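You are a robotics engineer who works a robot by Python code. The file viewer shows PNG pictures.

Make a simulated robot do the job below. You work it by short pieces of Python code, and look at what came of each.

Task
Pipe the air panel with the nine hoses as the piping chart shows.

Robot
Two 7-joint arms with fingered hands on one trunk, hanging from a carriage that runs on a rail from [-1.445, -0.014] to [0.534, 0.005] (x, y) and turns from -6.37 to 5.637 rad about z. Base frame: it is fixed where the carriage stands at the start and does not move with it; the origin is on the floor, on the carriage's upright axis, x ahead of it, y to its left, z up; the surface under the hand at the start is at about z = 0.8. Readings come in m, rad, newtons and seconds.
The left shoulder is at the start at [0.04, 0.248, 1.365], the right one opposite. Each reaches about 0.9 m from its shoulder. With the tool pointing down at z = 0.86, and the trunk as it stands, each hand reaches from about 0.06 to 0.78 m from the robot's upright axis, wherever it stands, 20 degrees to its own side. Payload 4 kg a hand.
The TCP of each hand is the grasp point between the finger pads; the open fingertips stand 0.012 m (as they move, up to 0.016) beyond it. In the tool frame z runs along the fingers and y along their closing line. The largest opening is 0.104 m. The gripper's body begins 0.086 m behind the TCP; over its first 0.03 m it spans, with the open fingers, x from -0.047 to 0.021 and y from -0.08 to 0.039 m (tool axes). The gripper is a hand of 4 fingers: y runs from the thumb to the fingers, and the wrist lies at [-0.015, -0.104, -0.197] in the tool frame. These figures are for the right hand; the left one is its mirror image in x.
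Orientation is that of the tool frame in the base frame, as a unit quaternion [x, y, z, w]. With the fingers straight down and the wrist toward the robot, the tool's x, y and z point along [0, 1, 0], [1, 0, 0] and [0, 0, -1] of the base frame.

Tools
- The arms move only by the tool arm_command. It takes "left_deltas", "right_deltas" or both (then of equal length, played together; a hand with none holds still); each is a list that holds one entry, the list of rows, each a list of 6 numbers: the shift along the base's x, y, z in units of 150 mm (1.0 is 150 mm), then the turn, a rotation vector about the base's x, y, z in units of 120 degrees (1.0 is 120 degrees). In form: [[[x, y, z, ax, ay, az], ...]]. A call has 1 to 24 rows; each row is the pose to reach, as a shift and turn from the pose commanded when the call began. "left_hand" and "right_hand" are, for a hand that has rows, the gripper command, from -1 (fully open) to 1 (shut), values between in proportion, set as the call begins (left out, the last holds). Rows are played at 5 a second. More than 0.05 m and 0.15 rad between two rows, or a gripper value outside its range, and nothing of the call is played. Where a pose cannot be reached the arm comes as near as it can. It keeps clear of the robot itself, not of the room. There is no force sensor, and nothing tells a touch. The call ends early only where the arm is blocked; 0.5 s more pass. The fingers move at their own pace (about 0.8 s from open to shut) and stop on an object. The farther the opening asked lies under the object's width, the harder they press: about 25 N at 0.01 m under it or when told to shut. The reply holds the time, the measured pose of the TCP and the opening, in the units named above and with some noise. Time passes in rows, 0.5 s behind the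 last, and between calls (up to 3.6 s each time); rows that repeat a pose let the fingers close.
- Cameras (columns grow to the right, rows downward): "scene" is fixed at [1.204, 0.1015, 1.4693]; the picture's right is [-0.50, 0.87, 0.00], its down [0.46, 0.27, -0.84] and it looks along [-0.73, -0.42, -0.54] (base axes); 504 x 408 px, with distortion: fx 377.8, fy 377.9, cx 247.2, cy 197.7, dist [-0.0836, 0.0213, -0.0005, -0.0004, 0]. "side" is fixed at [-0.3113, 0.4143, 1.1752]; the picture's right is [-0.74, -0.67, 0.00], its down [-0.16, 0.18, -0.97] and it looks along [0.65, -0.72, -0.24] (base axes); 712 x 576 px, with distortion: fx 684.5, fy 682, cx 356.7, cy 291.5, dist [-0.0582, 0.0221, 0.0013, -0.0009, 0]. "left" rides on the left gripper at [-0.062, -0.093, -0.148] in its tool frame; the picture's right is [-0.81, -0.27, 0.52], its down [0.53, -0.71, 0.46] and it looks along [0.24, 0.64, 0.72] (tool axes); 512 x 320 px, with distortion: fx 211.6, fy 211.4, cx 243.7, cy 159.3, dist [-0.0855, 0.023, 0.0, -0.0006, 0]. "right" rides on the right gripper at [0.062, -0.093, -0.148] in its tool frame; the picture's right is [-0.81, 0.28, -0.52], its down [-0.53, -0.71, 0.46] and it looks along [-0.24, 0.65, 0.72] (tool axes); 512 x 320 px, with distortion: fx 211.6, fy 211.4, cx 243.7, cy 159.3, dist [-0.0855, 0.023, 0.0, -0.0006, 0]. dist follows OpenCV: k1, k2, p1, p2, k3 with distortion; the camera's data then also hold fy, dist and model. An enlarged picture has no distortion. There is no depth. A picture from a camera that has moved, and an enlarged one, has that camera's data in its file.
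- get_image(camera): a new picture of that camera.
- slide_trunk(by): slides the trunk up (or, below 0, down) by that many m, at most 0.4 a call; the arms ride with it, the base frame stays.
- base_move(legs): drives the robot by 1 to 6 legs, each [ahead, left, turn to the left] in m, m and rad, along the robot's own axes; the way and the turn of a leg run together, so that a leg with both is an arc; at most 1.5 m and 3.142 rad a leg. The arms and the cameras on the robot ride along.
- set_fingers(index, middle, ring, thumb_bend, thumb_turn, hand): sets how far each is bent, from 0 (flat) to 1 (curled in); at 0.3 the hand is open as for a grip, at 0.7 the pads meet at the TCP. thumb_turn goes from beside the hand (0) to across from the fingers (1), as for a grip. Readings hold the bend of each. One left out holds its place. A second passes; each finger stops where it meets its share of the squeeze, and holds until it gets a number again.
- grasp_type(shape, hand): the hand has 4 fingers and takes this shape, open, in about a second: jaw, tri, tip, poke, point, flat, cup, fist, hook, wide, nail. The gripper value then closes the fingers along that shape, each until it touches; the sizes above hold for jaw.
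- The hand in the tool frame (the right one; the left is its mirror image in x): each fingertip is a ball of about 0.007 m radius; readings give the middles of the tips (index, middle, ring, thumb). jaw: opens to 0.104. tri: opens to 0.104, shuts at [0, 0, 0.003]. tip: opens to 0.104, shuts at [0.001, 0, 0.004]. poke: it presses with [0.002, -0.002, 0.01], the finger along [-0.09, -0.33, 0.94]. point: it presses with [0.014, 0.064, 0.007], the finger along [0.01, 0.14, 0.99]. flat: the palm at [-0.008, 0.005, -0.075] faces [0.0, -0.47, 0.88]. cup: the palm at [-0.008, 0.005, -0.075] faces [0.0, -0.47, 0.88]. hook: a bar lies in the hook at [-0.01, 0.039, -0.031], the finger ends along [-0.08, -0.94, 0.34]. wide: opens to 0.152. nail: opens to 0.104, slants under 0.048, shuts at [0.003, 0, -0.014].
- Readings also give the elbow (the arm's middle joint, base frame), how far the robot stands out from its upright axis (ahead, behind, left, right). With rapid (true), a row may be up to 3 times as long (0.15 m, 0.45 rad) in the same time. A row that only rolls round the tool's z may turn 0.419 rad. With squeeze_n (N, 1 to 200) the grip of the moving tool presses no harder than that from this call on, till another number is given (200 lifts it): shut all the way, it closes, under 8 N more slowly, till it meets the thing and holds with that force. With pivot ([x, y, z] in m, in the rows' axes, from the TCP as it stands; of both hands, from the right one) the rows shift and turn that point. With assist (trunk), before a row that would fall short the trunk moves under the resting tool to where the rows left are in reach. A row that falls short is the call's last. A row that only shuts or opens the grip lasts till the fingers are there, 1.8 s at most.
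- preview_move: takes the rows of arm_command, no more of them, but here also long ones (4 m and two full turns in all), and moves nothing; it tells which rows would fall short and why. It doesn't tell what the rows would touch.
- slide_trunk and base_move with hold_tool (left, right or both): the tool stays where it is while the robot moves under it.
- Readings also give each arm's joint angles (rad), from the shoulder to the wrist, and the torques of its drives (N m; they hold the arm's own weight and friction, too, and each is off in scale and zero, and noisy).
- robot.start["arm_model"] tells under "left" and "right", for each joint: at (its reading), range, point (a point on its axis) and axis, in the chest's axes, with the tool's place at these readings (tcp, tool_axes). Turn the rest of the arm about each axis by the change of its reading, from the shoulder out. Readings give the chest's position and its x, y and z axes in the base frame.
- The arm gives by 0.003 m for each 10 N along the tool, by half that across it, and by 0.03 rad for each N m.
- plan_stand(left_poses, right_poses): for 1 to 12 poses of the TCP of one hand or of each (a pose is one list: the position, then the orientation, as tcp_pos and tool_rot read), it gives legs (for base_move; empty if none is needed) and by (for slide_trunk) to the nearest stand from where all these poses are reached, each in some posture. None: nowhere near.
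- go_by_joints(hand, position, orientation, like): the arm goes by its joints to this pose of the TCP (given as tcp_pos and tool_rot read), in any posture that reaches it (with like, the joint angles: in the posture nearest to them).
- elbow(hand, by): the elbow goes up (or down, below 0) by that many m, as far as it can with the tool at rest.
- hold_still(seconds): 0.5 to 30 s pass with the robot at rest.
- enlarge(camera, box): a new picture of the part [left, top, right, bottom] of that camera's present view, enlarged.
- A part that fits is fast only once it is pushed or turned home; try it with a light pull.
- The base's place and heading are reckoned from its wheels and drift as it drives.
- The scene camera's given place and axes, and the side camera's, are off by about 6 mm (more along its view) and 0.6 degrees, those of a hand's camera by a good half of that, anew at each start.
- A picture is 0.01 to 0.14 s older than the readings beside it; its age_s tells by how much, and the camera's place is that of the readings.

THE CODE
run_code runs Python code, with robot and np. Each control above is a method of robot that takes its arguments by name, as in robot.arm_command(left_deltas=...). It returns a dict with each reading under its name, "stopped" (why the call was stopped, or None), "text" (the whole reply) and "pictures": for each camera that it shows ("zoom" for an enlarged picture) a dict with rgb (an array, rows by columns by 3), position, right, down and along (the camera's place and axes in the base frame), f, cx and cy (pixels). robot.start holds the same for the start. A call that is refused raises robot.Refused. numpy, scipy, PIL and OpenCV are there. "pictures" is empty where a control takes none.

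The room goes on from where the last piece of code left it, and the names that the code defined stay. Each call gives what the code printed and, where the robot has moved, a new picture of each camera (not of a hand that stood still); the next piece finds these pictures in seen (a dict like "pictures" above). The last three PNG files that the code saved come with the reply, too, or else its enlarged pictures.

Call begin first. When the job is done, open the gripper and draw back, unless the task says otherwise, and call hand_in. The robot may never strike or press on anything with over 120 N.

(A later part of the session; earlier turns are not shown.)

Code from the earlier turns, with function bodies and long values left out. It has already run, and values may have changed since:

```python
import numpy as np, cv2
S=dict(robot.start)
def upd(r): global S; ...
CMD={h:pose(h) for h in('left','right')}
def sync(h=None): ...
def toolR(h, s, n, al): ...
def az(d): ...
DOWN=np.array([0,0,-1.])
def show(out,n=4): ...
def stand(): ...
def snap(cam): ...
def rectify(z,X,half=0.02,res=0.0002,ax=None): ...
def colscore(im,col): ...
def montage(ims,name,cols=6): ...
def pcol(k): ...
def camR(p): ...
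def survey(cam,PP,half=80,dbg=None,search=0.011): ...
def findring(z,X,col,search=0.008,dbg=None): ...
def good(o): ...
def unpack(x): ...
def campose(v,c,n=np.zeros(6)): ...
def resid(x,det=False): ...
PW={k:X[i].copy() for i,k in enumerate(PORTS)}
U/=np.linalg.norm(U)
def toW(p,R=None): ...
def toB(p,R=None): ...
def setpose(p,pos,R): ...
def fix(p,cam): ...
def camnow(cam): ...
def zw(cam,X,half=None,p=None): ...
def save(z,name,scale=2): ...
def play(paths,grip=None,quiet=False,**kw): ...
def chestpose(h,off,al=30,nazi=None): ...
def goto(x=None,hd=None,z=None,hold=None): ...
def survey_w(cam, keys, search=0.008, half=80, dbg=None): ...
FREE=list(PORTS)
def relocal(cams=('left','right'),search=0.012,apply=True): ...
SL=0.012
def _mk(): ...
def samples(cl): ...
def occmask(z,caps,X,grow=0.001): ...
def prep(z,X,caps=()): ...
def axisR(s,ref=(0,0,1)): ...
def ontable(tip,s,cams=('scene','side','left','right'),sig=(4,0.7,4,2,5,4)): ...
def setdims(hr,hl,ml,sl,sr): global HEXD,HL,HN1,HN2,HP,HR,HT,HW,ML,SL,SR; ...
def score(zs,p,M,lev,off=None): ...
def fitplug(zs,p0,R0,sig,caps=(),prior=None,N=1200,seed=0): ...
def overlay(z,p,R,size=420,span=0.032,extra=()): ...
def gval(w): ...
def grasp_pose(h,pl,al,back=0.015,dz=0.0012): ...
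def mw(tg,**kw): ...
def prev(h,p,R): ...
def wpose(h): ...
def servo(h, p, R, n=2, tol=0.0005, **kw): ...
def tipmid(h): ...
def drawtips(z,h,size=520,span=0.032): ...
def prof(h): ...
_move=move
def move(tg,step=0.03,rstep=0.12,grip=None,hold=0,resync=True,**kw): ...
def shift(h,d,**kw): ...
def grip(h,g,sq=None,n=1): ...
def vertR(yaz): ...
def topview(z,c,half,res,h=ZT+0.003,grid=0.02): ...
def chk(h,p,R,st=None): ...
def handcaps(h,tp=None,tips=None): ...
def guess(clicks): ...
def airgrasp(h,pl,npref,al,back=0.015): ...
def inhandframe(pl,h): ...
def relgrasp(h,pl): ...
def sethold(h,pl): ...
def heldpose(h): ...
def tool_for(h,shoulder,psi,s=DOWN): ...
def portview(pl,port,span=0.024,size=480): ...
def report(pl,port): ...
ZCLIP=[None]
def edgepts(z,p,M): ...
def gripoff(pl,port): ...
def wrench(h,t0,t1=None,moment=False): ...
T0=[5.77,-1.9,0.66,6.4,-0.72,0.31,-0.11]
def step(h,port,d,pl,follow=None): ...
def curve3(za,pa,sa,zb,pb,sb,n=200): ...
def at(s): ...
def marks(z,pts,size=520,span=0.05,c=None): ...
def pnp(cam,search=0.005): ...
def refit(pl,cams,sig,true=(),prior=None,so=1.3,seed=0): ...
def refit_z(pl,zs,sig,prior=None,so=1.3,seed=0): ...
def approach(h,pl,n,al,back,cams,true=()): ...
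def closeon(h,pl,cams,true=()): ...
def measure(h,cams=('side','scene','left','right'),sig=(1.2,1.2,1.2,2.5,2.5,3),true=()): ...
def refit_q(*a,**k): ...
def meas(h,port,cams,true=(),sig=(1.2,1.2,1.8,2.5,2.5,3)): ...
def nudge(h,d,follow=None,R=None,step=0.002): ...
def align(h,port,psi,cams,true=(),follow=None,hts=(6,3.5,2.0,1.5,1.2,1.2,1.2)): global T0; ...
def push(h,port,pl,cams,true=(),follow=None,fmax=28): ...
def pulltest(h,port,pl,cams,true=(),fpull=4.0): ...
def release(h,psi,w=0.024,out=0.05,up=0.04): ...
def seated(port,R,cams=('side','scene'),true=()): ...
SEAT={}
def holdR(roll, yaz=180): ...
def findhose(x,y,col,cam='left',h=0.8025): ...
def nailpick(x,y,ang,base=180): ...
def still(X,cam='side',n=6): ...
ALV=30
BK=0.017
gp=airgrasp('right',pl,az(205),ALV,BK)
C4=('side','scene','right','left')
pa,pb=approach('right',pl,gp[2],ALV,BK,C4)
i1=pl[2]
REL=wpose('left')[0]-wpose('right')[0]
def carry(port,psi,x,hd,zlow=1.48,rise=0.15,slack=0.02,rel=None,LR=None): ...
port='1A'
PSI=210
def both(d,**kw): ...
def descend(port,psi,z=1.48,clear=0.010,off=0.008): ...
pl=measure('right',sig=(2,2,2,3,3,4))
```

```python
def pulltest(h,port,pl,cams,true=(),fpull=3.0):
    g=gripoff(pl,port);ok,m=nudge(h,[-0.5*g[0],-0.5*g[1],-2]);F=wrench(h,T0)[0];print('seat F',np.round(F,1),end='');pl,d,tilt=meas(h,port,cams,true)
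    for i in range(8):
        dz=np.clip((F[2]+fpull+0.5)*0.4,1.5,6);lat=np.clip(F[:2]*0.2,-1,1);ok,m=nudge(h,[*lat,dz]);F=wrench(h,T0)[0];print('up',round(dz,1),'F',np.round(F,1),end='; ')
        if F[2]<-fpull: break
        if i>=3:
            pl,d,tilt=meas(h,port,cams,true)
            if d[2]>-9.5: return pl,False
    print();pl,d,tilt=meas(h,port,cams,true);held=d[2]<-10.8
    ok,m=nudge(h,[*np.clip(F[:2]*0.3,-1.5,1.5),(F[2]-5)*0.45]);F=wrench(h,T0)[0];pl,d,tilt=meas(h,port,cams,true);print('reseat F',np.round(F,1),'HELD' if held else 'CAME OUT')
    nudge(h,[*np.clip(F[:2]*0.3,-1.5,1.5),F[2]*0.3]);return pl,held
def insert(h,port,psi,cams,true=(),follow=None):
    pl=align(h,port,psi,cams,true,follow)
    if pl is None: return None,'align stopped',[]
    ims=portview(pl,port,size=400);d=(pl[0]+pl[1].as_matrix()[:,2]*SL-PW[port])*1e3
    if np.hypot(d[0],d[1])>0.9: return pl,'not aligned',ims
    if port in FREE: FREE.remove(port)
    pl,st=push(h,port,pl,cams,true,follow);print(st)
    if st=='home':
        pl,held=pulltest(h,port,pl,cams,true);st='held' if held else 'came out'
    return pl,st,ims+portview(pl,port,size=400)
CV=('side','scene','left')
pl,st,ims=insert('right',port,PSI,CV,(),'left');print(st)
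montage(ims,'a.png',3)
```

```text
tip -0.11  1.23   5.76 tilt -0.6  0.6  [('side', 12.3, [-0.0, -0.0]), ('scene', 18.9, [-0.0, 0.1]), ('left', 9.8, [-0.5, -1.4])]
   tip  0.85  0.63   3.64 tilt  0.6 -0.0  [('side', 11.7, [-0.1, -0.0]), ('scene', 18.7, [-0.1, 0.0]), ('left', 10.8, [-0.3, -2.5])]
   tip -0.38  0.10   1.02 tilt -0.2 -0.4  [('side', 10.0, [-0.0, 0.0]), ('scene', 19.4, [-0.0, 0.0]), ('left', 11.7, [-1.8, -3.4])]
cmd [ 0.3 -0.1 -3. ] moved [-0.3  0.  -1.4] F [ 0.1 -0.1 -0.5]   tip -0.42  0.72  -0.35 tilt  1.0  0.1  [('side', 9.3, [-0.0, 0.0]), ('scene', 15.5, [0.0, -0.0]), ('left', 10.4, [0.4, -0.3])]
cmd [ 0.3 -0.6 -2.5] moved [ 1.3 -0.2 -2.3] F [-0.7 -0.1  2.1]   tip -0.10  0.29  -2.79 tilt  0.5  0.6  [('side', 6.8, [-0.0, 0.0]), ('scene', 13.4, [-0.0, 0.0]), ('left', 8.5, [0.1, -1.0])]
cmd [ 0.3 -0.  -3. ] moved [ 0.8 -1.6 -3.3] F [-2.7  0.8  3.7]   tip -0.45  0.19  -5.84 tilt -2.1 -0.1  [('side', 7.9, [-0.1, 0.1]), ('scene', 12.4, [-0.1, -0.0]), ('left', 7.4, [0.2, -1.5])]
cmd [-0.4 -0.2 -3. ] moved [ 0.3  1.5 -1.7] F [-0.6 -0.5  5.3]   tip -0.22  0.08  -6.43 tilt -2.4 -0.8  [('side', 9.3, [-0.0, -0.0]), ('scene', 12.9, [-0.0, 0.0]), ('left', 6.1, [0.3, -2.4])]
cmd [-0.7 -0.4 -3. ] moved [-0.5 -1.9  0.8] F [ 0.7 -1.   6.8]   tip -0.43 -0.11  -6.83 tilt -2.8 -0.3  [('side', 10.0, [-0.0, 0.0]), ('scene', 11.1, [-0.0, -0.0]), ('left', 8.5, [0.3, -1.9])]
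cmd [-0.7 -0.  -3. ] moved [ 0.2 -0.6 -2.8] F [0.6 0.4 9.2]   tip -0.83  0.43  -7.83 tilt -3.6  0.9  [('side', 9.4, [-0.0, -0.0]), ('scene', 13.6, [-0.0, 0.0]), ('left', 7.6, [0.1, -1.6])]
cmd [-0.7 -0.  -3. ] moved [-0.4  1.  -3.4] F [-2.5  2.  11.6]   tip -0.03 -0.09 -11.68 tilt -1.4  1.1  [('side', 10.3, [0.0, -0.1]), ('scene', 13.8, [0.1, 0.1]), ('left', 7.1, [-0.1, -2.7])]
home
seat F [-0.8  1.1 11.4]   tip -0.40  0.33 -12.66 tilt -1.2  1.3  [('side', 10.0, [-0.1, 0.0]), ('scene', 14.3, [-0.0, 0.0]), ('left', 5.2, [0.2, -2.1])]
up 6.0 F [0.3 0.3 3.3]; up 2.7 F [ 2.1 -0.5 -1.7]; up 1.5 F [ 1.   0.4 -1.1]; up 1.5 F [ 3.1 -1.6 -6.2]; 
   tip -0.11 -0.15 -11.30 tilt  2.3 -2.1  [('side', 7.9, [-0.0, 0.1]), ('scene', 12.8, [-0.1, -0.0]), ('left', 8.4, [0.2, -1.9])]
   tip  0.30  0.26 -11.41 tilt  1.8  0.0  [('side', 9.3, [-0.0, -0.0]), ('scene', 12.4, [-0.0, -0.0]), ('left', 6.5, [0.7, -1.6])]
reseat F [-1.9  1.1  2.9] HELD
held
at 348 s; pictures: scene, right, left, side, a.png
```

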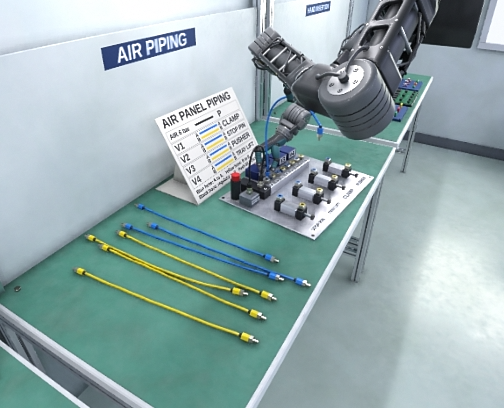

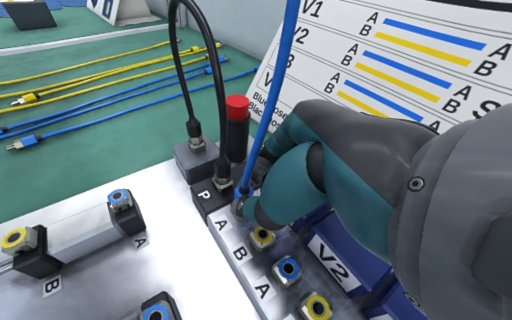

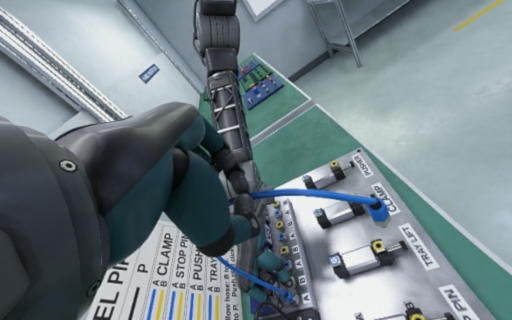

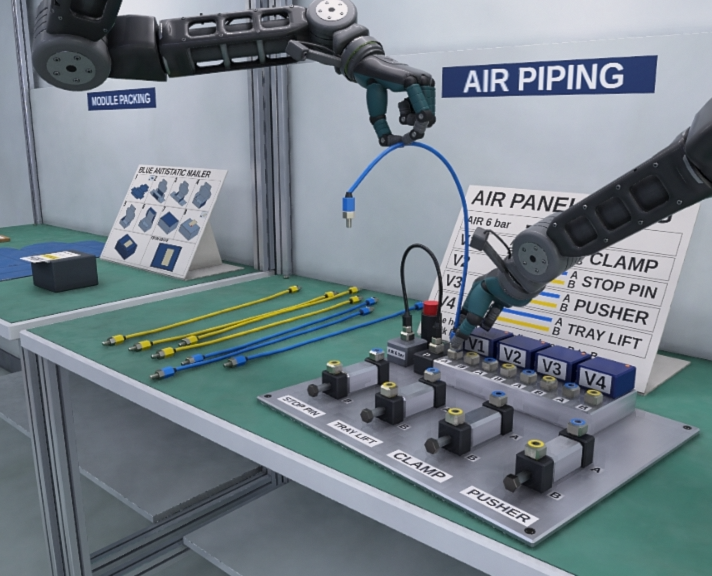

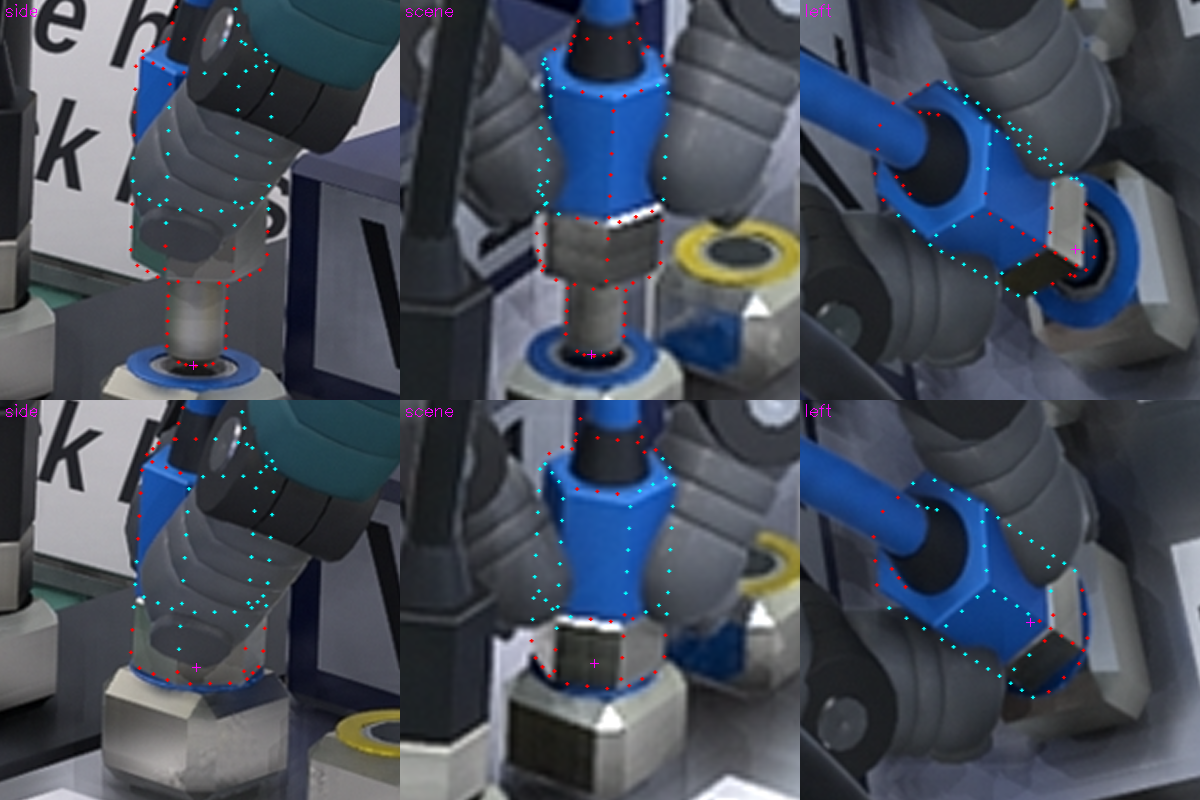

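```python
def finish(h,port,pl,cams,psi,true=(),w=0.022):
    for i in range(4):
        F=wrench(h,T0)[0]
        if F[2]>8: break
        nudge(h,[*np.clip(F[:2]*0.25,-1,1),-np.clip((10-F[2])*0.5,2,5)])
    print('final F',np.round(wrench(h,T0)[0],1),end='');pl,d,tilt=meas(h,port,cams,true)
    F=wrench(h,T0)[0];nudge(h,[*np.clip(F[:2]*0.25,-1,1),(F[2]-2)*0.45]);ZCLIP[0]=None
    grip(h,gval(w),200,n=4)
    shift(h,az(psi)*0.012+[0,0,0.008],step=0.006,quiet=True)
    return pl
pl=finish('right',port,pl,CV,PSI)
shift('right',az(PSI-15)*0.06+[0,0,0.05],step=0.02)
a=seated(port,pl[1],('side','scene','left','right'))
g=guess({'side':((348,191),(348,226)),'scene':((318,124),(321,141))})
for st in [stand(),(0.0,-75,1.5),(-0.05,-70,1.52)]:
    print(st);chk('left',*wpose('left'),st)
    for ps in(140,170): chk('right',g[0]+[0,0,0.02],toolR('right',DOWN,az(ps),33),st)
montage(portview(a,port),'a.png',4)
```

```text
final F [-0.7  0.8  9.7]   tip  0.70  0.05 -11.92 tilt  0.5  0.6  [('side', 8.2, [-0.0, -0.0]), ('scene', 12.9, [-0.0, 0.0]), ('left', 6.0, [0.4, -1.5])]
right open 0.0203 [[-0.0004, 0.018, 0.0039], [0.0, -0.0188, 0.0028]] dev [-2.2  1.6 -1.8]
right at [ 0.152  -0.4195  0.9257] err mm [-0.  -0.6  0.3] deg [ 0.05  0.04 -0.24] open 0.0203
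1A gap -0.59 plug [ 0.2211 -0.3963  0.8527] axis [-0.0209  0.0144 -0.9997] [('side', 23.6, [-0.0, -0.1]), ('scene', 29.8, [-0.1, 0.1]), ('left', 22.8, [-0.1, -2.4]), ('right', 18.2, [-0.1, 0.6])]
guess [ 0.2649 -0.2105  1.0504] [-0.1446  0.2173 -0.9653] 0.047933104537276915 [0.0021 0.0021 0.002  0.002 ]
(0.0995, np.float64(-84.9399230763257), 1.4811)
left [ 0.17  1.02 -0.59  2.24  1.64 -1.03 -0.98] err 0.0 margin 0.27 elbow [ 0.62 -0.05  1.3 ]
right [-0.43 -0.14 -1.23  1.86 -1.25 -1.49  2.  ] err 0.0 margin 0.27 elbow [-0.08  0.07  1.19]
right [-0.29  0.11 -1.21  2.09 -0.82 -1.25  1.59] err 0.0 margin 0.42 elbow [-0.16  0.02  1.17]
(0.0, -75, 1.5)
left [ 0.32  0.97 -0.64  2.    1.81 -1.24 -1.27] err 0.0 margin 0.52 elbow [0.52 0.01 1.32]
right [-0.23 -0.37 -1.21  1.49 -1.19 -1.62  2.21] err 0.0 margin 0.04 elbow [-0.11 -0.01  1.21]
right [-0.17 -0.11 -1.22  1.78 -0.88 -1.33  1.79] err 0.0 margin 0.29 elbow [-0.18 -0.05  1.18]
(-0.05, -70, 1.52)
left [ 0.45  0.92 -0.75  1.81  1.86 -1.33 -1.42] err 0.0 margin 0.68 elbow [0.47 0.03 1.34]
right [-0.04 -0.4  -1.21  1.24 -1.04 -1.69  2.38] err 0.0386 margin 0.0 elbow [-0.13 -0.07  1.23]
right [-0.05 -0.2  -1.22  1.59 -0.86 -1.36  1.93] err 0.0 margin 0.2 elbow [-0.18 -0.09  1.21]
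at 355 s; pictures: scene, right, side, a.png
```

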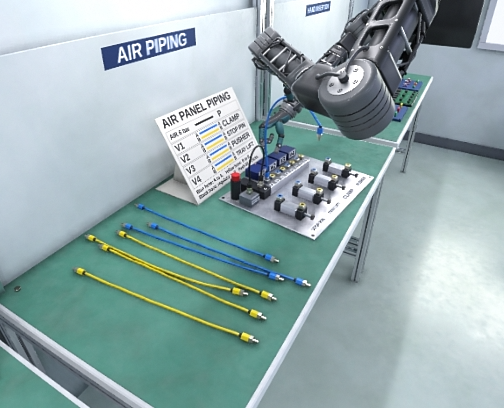

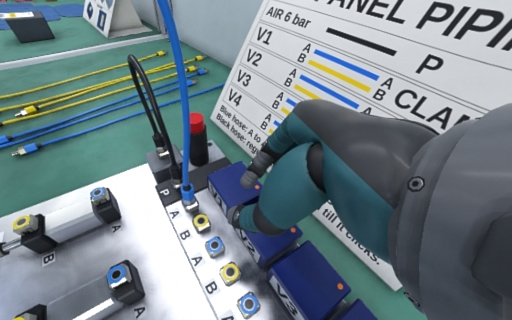

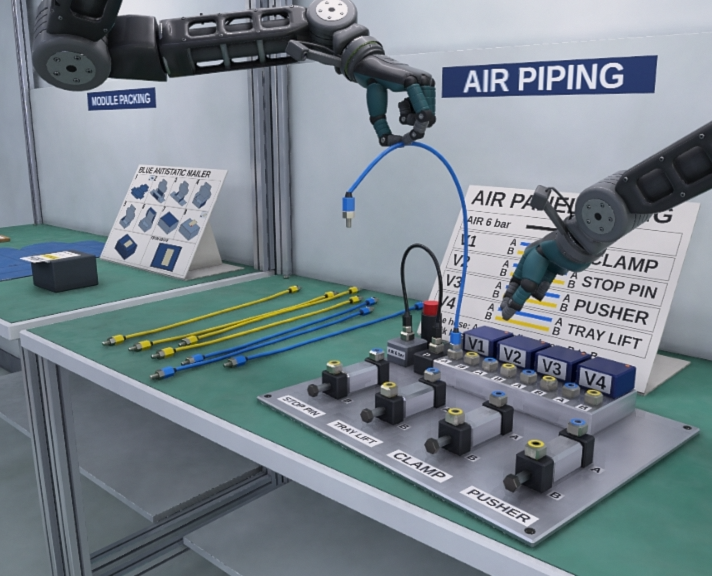

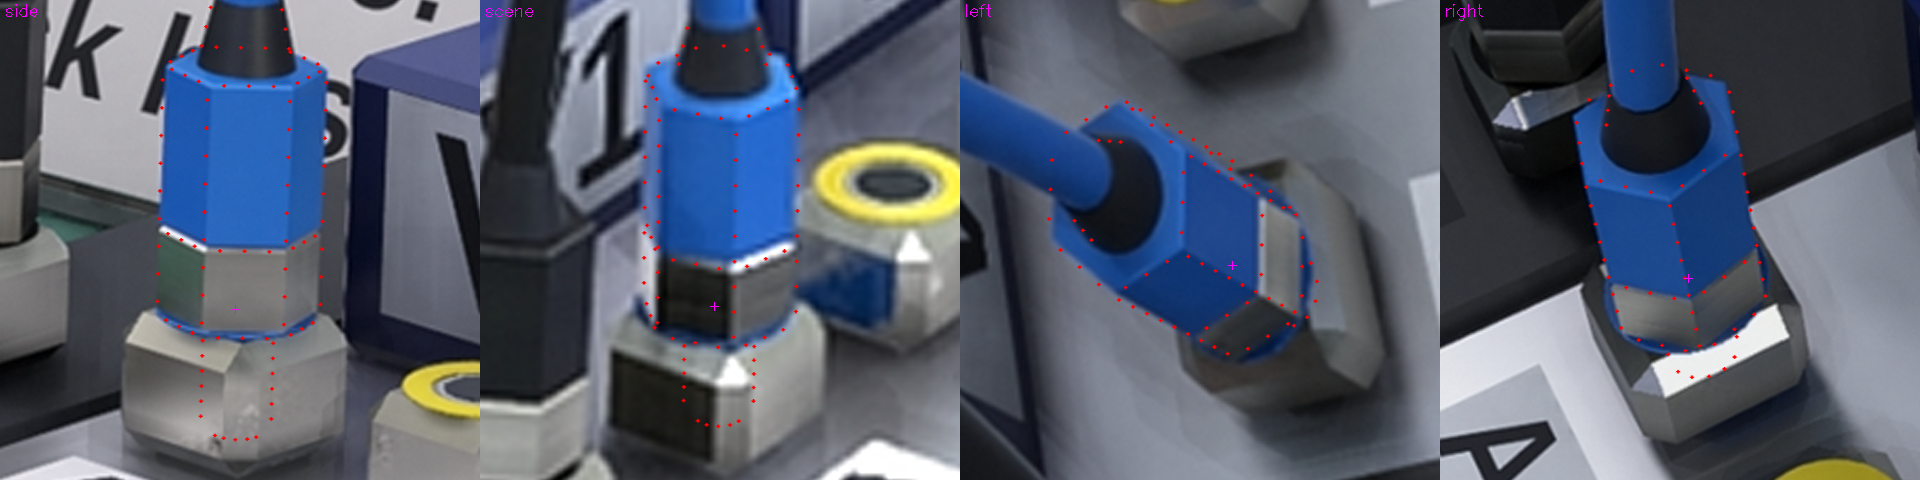

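```python
ALC=33
mw({'right':(np.array([0.06,-0.36,0.98]),toolR('right',DOWN,az(200),ALC))},grip={'right':gval(0.03)})
mw({'right':(np.array([0.06,-0.22,1.02]),toolR('right',DOWN,az(180),ALC))})
mw({'left':(np.array([0.165,-0.295,1.115]),holdR(15,198))},step=0.006,rstep=0.025,hold=3)
upd(robot.hold_still(seconds=6));print(S['left_joint angles'],S['right_joint angles'])
```

```text
right at [ 0.061  -0.3604  0.9809] err mm [ 0.3 -0.1  1.3] deg [-0.36 -0.1   0.3 ] open 0.0308
right at [ 0.0599 -0.22    1.0186] err mm [-0.7  0.3 -1. ] deg [ 0.19 -0.1   0.17] open 0.0307
left at [ 0.1648 -0.2946  1.1146] err mm [-0.9  0.7  0. ] deg [-0.01 -0.12 -0.12] open 0.0
[0.009, 0.801, -0.665, 2.347, 0.995, -0.915, -0.48] [-0.298, 0.934, -1.054, 2.342, -0.588, -0.82, 1.88]
at 368 s; pictures: scene, right, left, side
```

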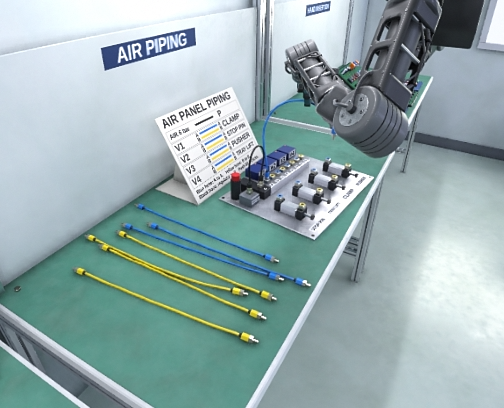

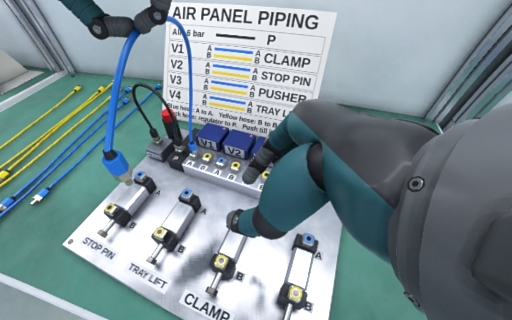

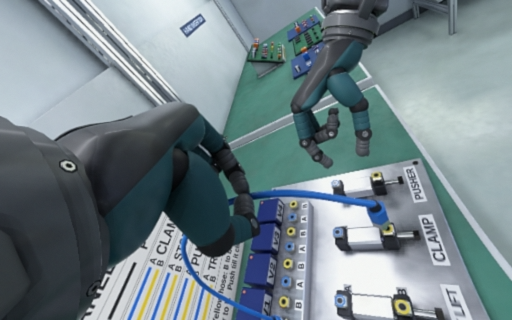

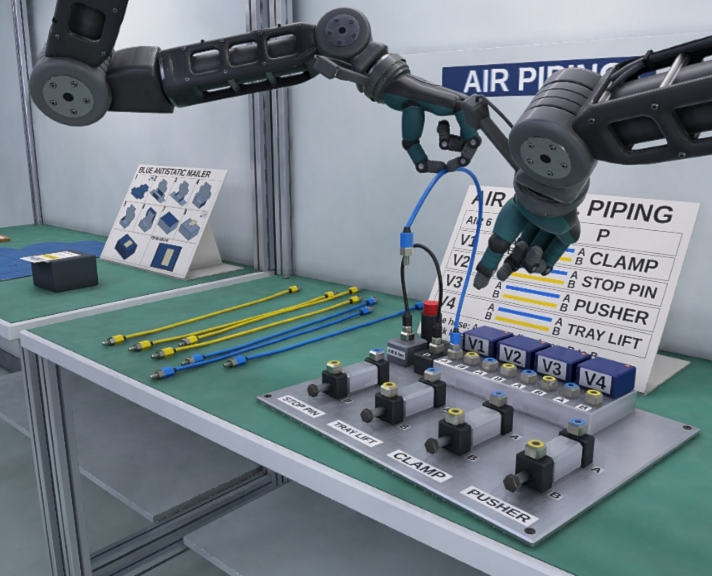

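```python
g=guess({'side':((406,228),(406,266)),'right':((108,152),(130,183))})
still(g[0])
CS=('side','right','left')
pl=refit((g[0],axisR(DOWN,(1,0,0))),CS,(3,3,3,2,2,25))
BKC=0.016
gp=airgrasp('right',pl,az(160),ALC,BKC);print(gp[2]);chk('right',gp[0],gp[1])
mw({'right':(gp[0]+gp[2]*0.035,gp[1])},step=0.015,hold=2)
pl=refit(pl,CS,(2,2,2,2,2,4))
pa,pb=approach('right',pl,gp[2],ALC,BKC,CS)
montage(pl[2]+pb[2],'a.png',3)
```

```text
guess [ 0.1673 -0.2052  1.0155] [ 0.0332 -0.0471 -0.9983] 0.04491501373601852 [0.0003 0.0003 0.0004 0.0004]
motion px 70
motion px 289
motion px 40
motion px 17
plug [ 0.1652 -0.2036  1.0299] axis [-0.0103 -0.0029 -0.9999] [('side', 32.7, [-0.0, -0.0]), ('right', 28.5, [-0.4, 0.2]), ('left', 19.8, [0.4, -0.6])]
[-0.9989  0.0457  0.0101]
right [-0.32  0.53 -1.14  2.29 -0.66 -1.07  1.64] err 0.0 margin 0.22 elbow [-0.29  0.01  1.2 ]
right at [ 0.1285 -0.2013  1.0471] err mm [-0.8  0.9 -1.5] deg [ 0.18 -0.25 -0.25] open 0.0307
plug [ 0.1651 -0.2037  1.03  ] axis [ 0.0014 -0.0059 -1.    ] [('side', 21.5, [-0.0, -0.0]), ('right', 21.3, [0.3, -0.0]), ('left', 20.8, [0.6, -0.3])]
plug [ 0.165  -0.2032  1.0303] axis [ 0.0033 -0.0062 -1.    ] [('side', 19.0, [-0.0, -0.0]), ('right', 16.5, [0.6, -0.3]), ('left', 18.4, [0.0, -0.2])]
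plug [ 0.1655 -0.2035  1.0298] axis [ 0.0083 -0.0002 -1.    ] [('side', 21.9, [-0.1, -0.0]), ('right', 16.1, [-0.1, 0.3]), ('left', 19.4, [0.0, -0.8])]
pinch centre rel. shoulder: back 16.1 n 3.7 y 1.0 | alpha 32.5 skew -0.3 roll -0.3
plug [ 0.1657 -0.2032  1.03  ] axis [ 0.001   0.0037 -1.    ] [('side', 26.9, [-0.0, -0.0]), ('right', 15.1, [0.2, -0.4]), ('left', 21.0, [0.2, -0.3])]
pinch centre rel. shoulder: back 16.5 n -1.5 y -0.5 | alpha 32.8 skew -0.6 roll -1.1
at 393 s; pictures: scene, right, side, a.png
```

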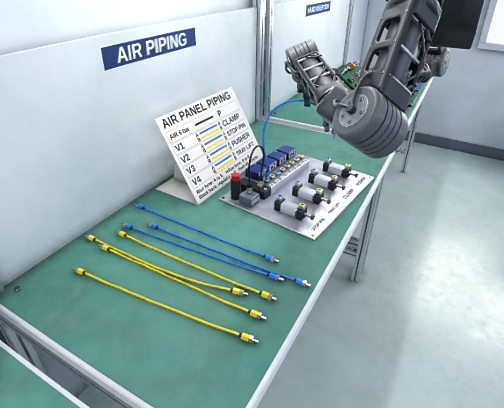

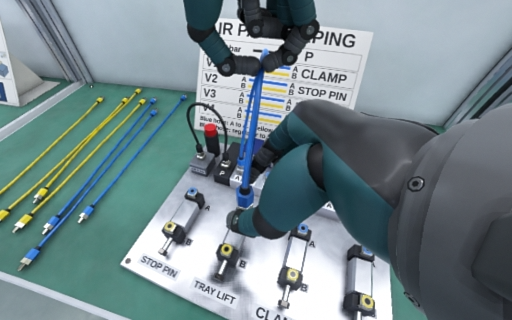

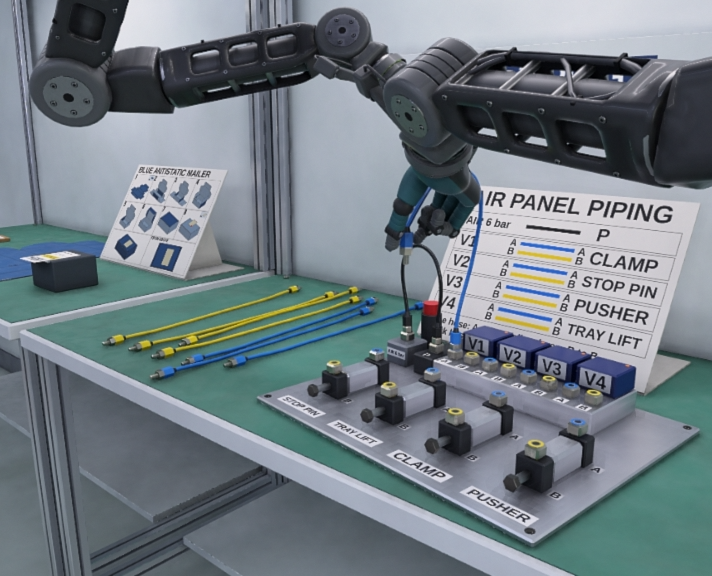

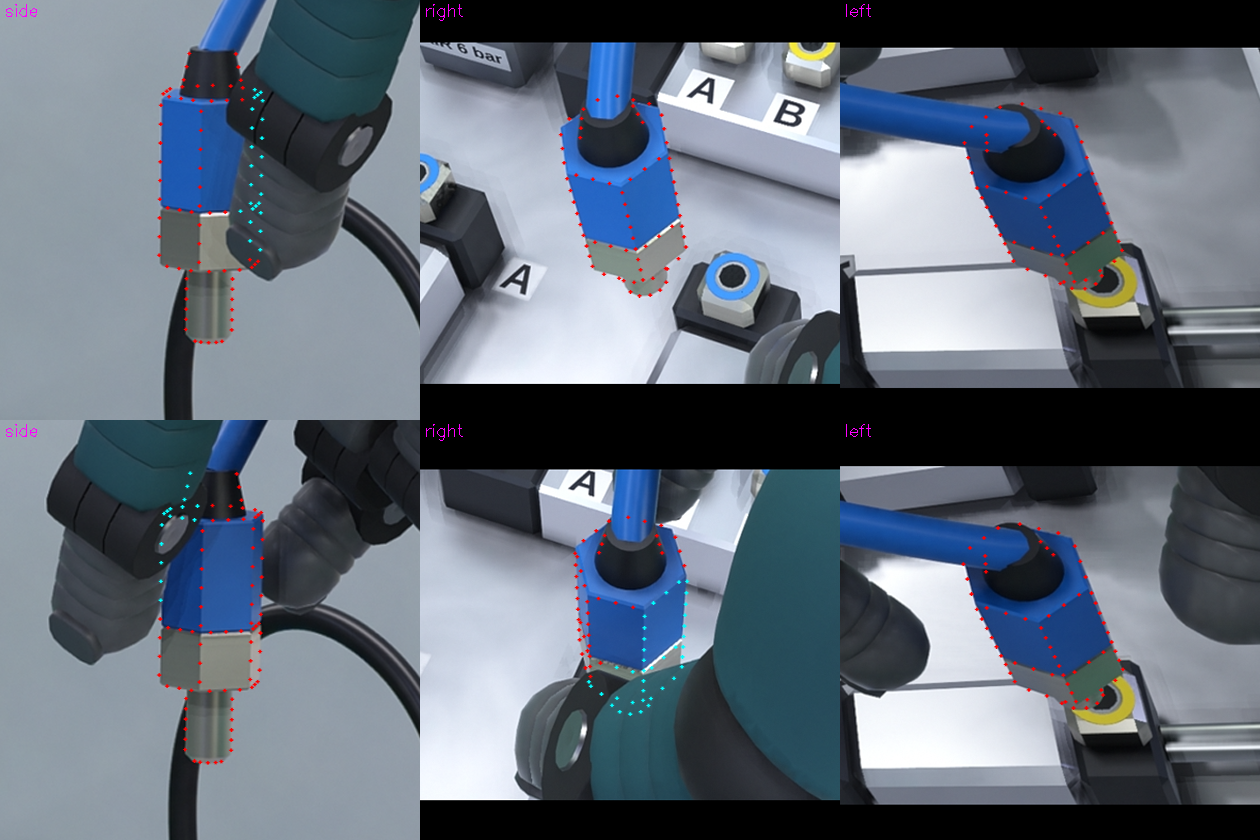

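```python
pl=closeon('right',pb,CS);i1=pl[2]
grip('left',gval(0.04),200,n=4)
p,R=wpose('left');mw({'left':(p-R.apply([0,0,0.06]),R)},step=0.015)
mw({'left':(np.array([0.36,-0.30,1.15]),holdR(15,190))})
port='CA';PSI=165
t=tool_for('right',PW[port]+[0,0,0.012+0.05],PSI);chk('right',*t)
mw({'right':t},step=0.012,rstep=0.05)
mw({'right':tool_for('right',PW[port]+[0,0,0.012+0.010],PSI)},step=0.01,hold=2)
pl=measure('right',sig=(2,2,2,3,3,4));report(pl,port);relgrasp('right',pl)
montage(i1+[i1[0]*0]+portview(pl,port,size=420),'a.png',4)
```

```text
right open 0.0001 [[0.0014, 0.0093, 0.0054], [0.0002, -0.0033, 0.0027]] dev [-0.1 -0.2  0. ]
right open 0.0001 [[0.0022, 0.0045, 0.0046], [-0.0025, -0.0024, 0.0027]] dev [-0.9  0.4  0.6]
plug [ 0.165  -0.2008  1.0274] axis [ 0.0514  0.0498 -0.9974] [('side', 2.1, [-0.0, -0.0]), ('right', 4.9, [0.6, -0.3]), ('left', 6.8, [0.8, 0.7])]
pinch centre rel. shoulder: back 18.7 n -2.6 y 3.0 | alpha 30.3 skew -3.3 roll -7.7
left open 0.0415 [[-0.0017, 0.0275, -0.014], [-0.0011, -0.0289, -0.0145]] dev [ 0.7 -1.1 -0.5]
left at [ 0.1771 -0.2901  1.1621] err mm [ -2.9  -0.3 -10.2] deg [-0.04  0.91  0.16] open 0.0421
left at [ 0.3633 -0.2999  1.1605] err mm [ 2.6  0.4 10.9] deg [-0.11 -0.5  -0.  ] open 0.0422
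right [-0.37  0.57 -0.87  2.01 -0.69 -0.77  1.79] err 0.0 margin 0.5 elbow [-0.3   0.01  1.2 ]
right at [ 0.0819 -0.2844  0.94  ] err mm [-0.2  0.8  0.9] deg [-0.13 -0.15 -0.17] open 0.0001
right at [ 0.0824 -0.287   0.8969] err mm [ 0.3 -1.8 -2.2] deg [-0.16 -0.15 -0.06] open 0.0001
plug [ 0.0761 -0.2854  0.8795] axis [ 0.0067 -0.0286 -0.9996] [('side', 2.7, [0.0, 0.0]), ('scene', 0.7, [0.0, -0.0]), ('left', -1.9, [-0.0, -0.2]), ('right', 1.7, [-0.2, 0.8])]
== tip-port mm x -5.07 y -1.97 z 12.10 | tilt x 0.4 y -1.6 deg | shoulder gap 24.09
pinch centre rel. shoulder: back 19.4 n -4.2 y -0.1 | alpha 29.7 skew -1.8 roll -6.5
at 408 s; pictures: scene, right, left, side, a.png
```

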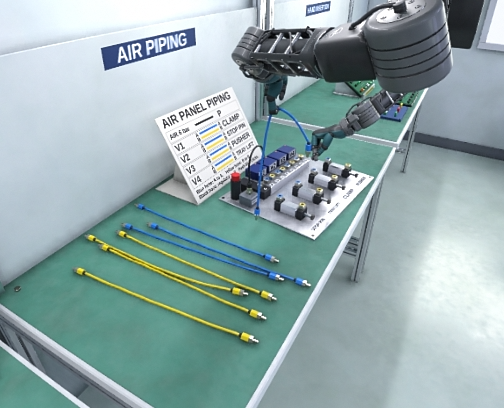

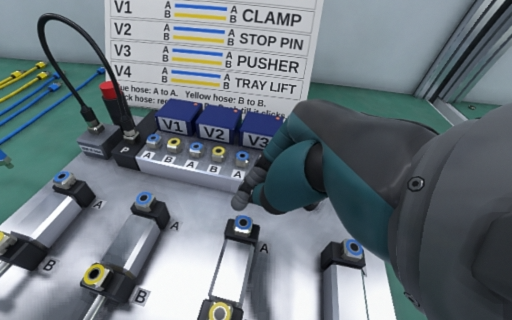

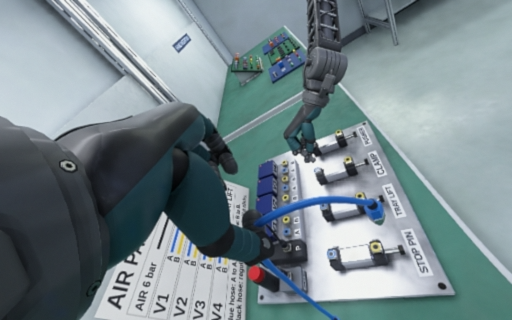

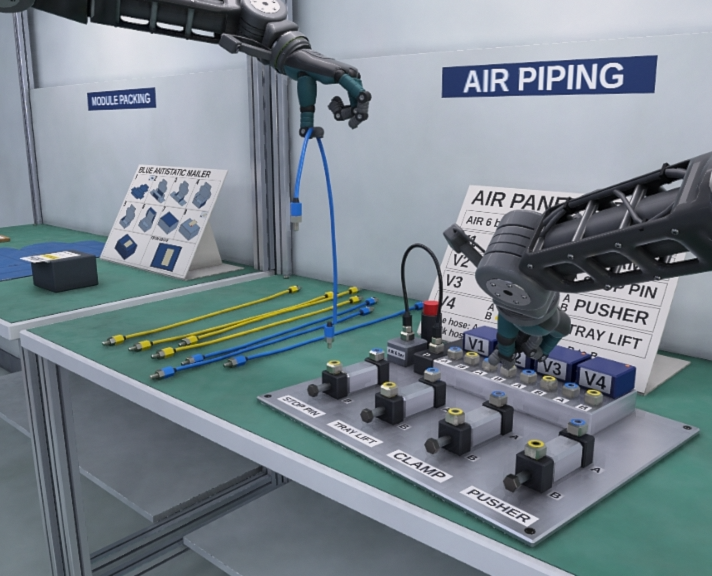

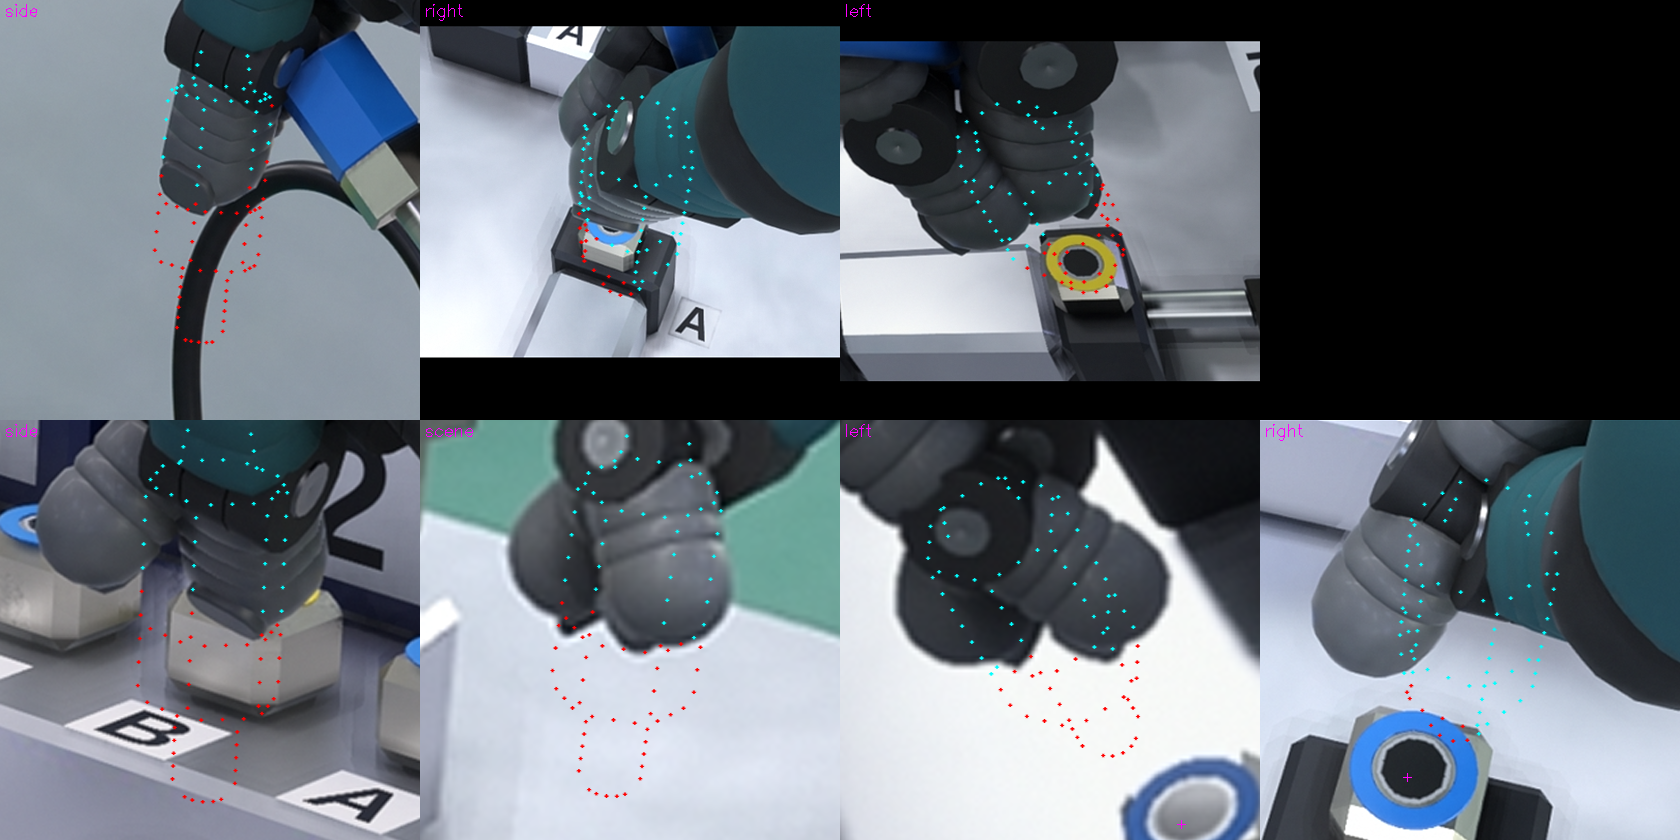

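```python
grip('left',1.0,5,n=8)
grip('right',gval(0.03),200,n=4)
FREE.append('1A');ZCLIP[0]=None
mw({'right':(np.array([0.04,-0.33,0.96]),toolR('right',DOWN,az(190),30))})
b=seated('P',SEAT['P'],('side','right'));a=seated('AIR',SEAT['AIR'],('side','right'))
p=wpose('left')[0]
montage([cv2.resize(zw('side',p)['rgb'],(640,518)),cv2.resize(zw('left',p,half=60)['rgb'],(640,400)),cv2.resize(zw('right',PW['1A'])['rgb'],(640,400))],'a.png',3)
```

```text
left open 0.0 [[-0.004, 0.0031, -0.0132], [-0.002, -0.0067, -0.0141]] dev [0. 0. 0.]
right open 0.0318 [[-0.0007, 0.0221, 0.0039], [-0.0015, -0.0233, 0.0025]] dev [0. 0. 0.]
right at [ 0.0391 -0.3283  0.9604] err mm [-1.6  2.   0.8] deg [0.38 0.37 0.44] open 0.0318
P gap -0.33 plug [ 0.2584 -0.4012  0.8528] axis [ 0.0333 -0.0075 -0.9994] [('side', 26.0, [0.0, 0.0]), ('right', 22.7, [-0.6, -0.9])]
AIR gap 0.04 plug [ 0.3204 -0.4085  0.8571] axis [-0.0037 -0.0365 -0.9993] [('side', 27.5, [-0.0, 0.0]), ('right', 29.5, [-0.5, -1.1])]
at 426 s; pictures: scene, right, left, side, a.png
```

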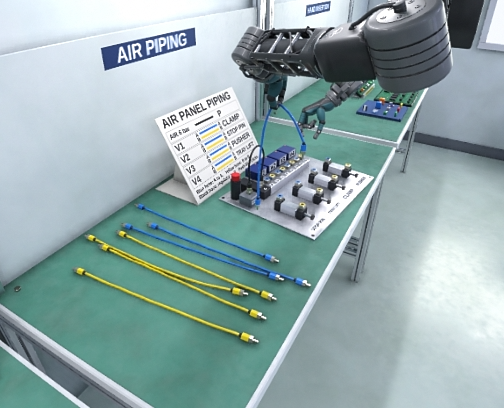

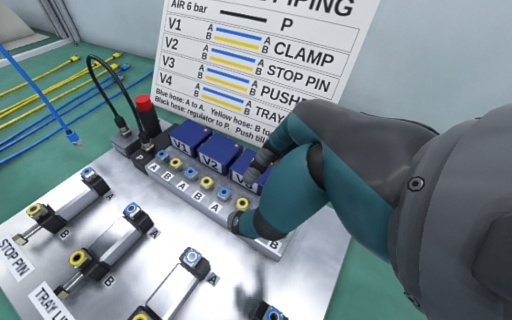

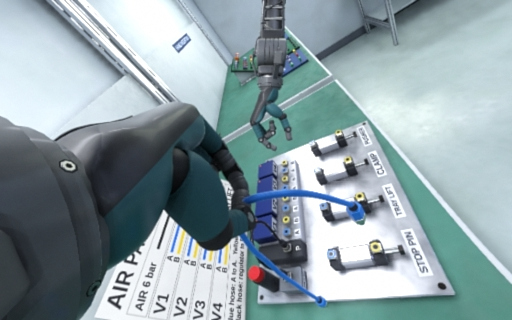

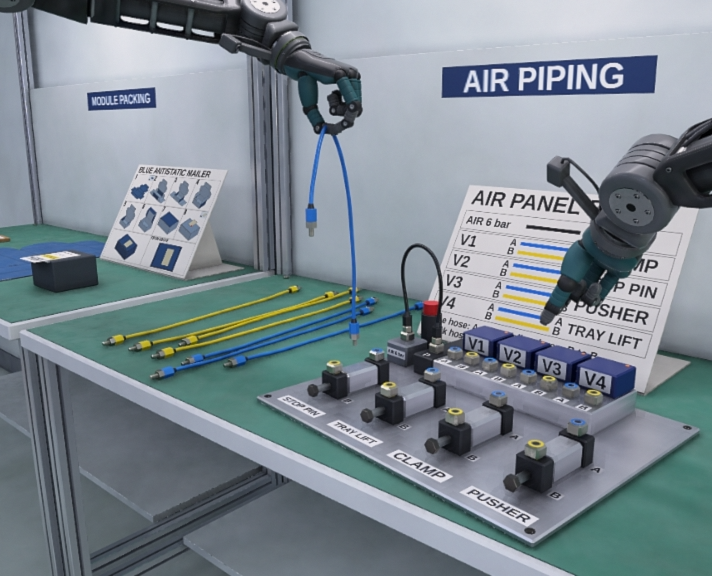

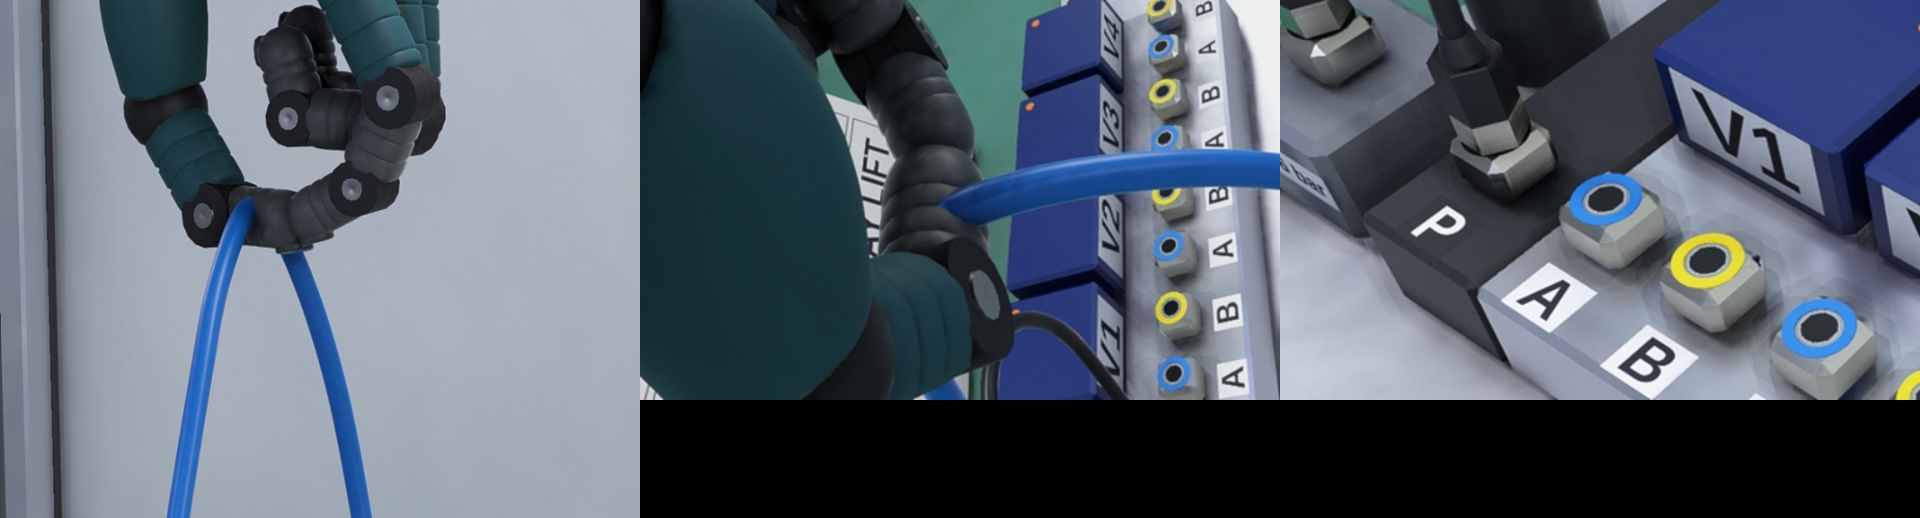

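```python
shift('left',[0,0,0.05],step=0.012,quiet=True)
mw({'left':(np.array([0.47,-0.28,1.20]),holdR(15,190))},step=0.012)
mw({'left':(np.array([0.47,-0.28,1.15]),holdR(15,190))},step=0.012)
grip('left',gval(0.04),200,n=6)
mw({'right':(np.array([0.25,-0.33,1.10]),toolR('right',DOWN,az(200),45))})
p,R=wpose('left');X=p+R.apply(np.array(S['left_fingertips'])[3]+[0,-0.008,0])
ims=[marks(zw(c,X),[X-R.apply([0,-0.008,0])],600,0.03,X) for c in('side','left','right','scene')]
montage(ims,'a.png',2)
```

```text
left at [ 0.4706 -0.2799  1.2001] err mm [-0.1  0.4  0.5] deg [ 0.19 -0.14  0.04] open 0.0
left at [ 0.4726 -0.2783  1.1505] err mm [1.9 2.  0.9] deg [ 0.19 -0.14  0.04] open 0.0
left open 0.041 [[-0.0003, 0.0272, -0.0134], [-0.003, -0.028, -0.0158]] dev [ 0.  -0.3  0.2]
right at [ 0.2507 -0.3305  1.0988] err mm [ 0.  -0.2 -0.8] deg [-0.03 -0.01 -0.07] open 0.0318
at 439 s; pictures: scene, right, left, side, a.png
```

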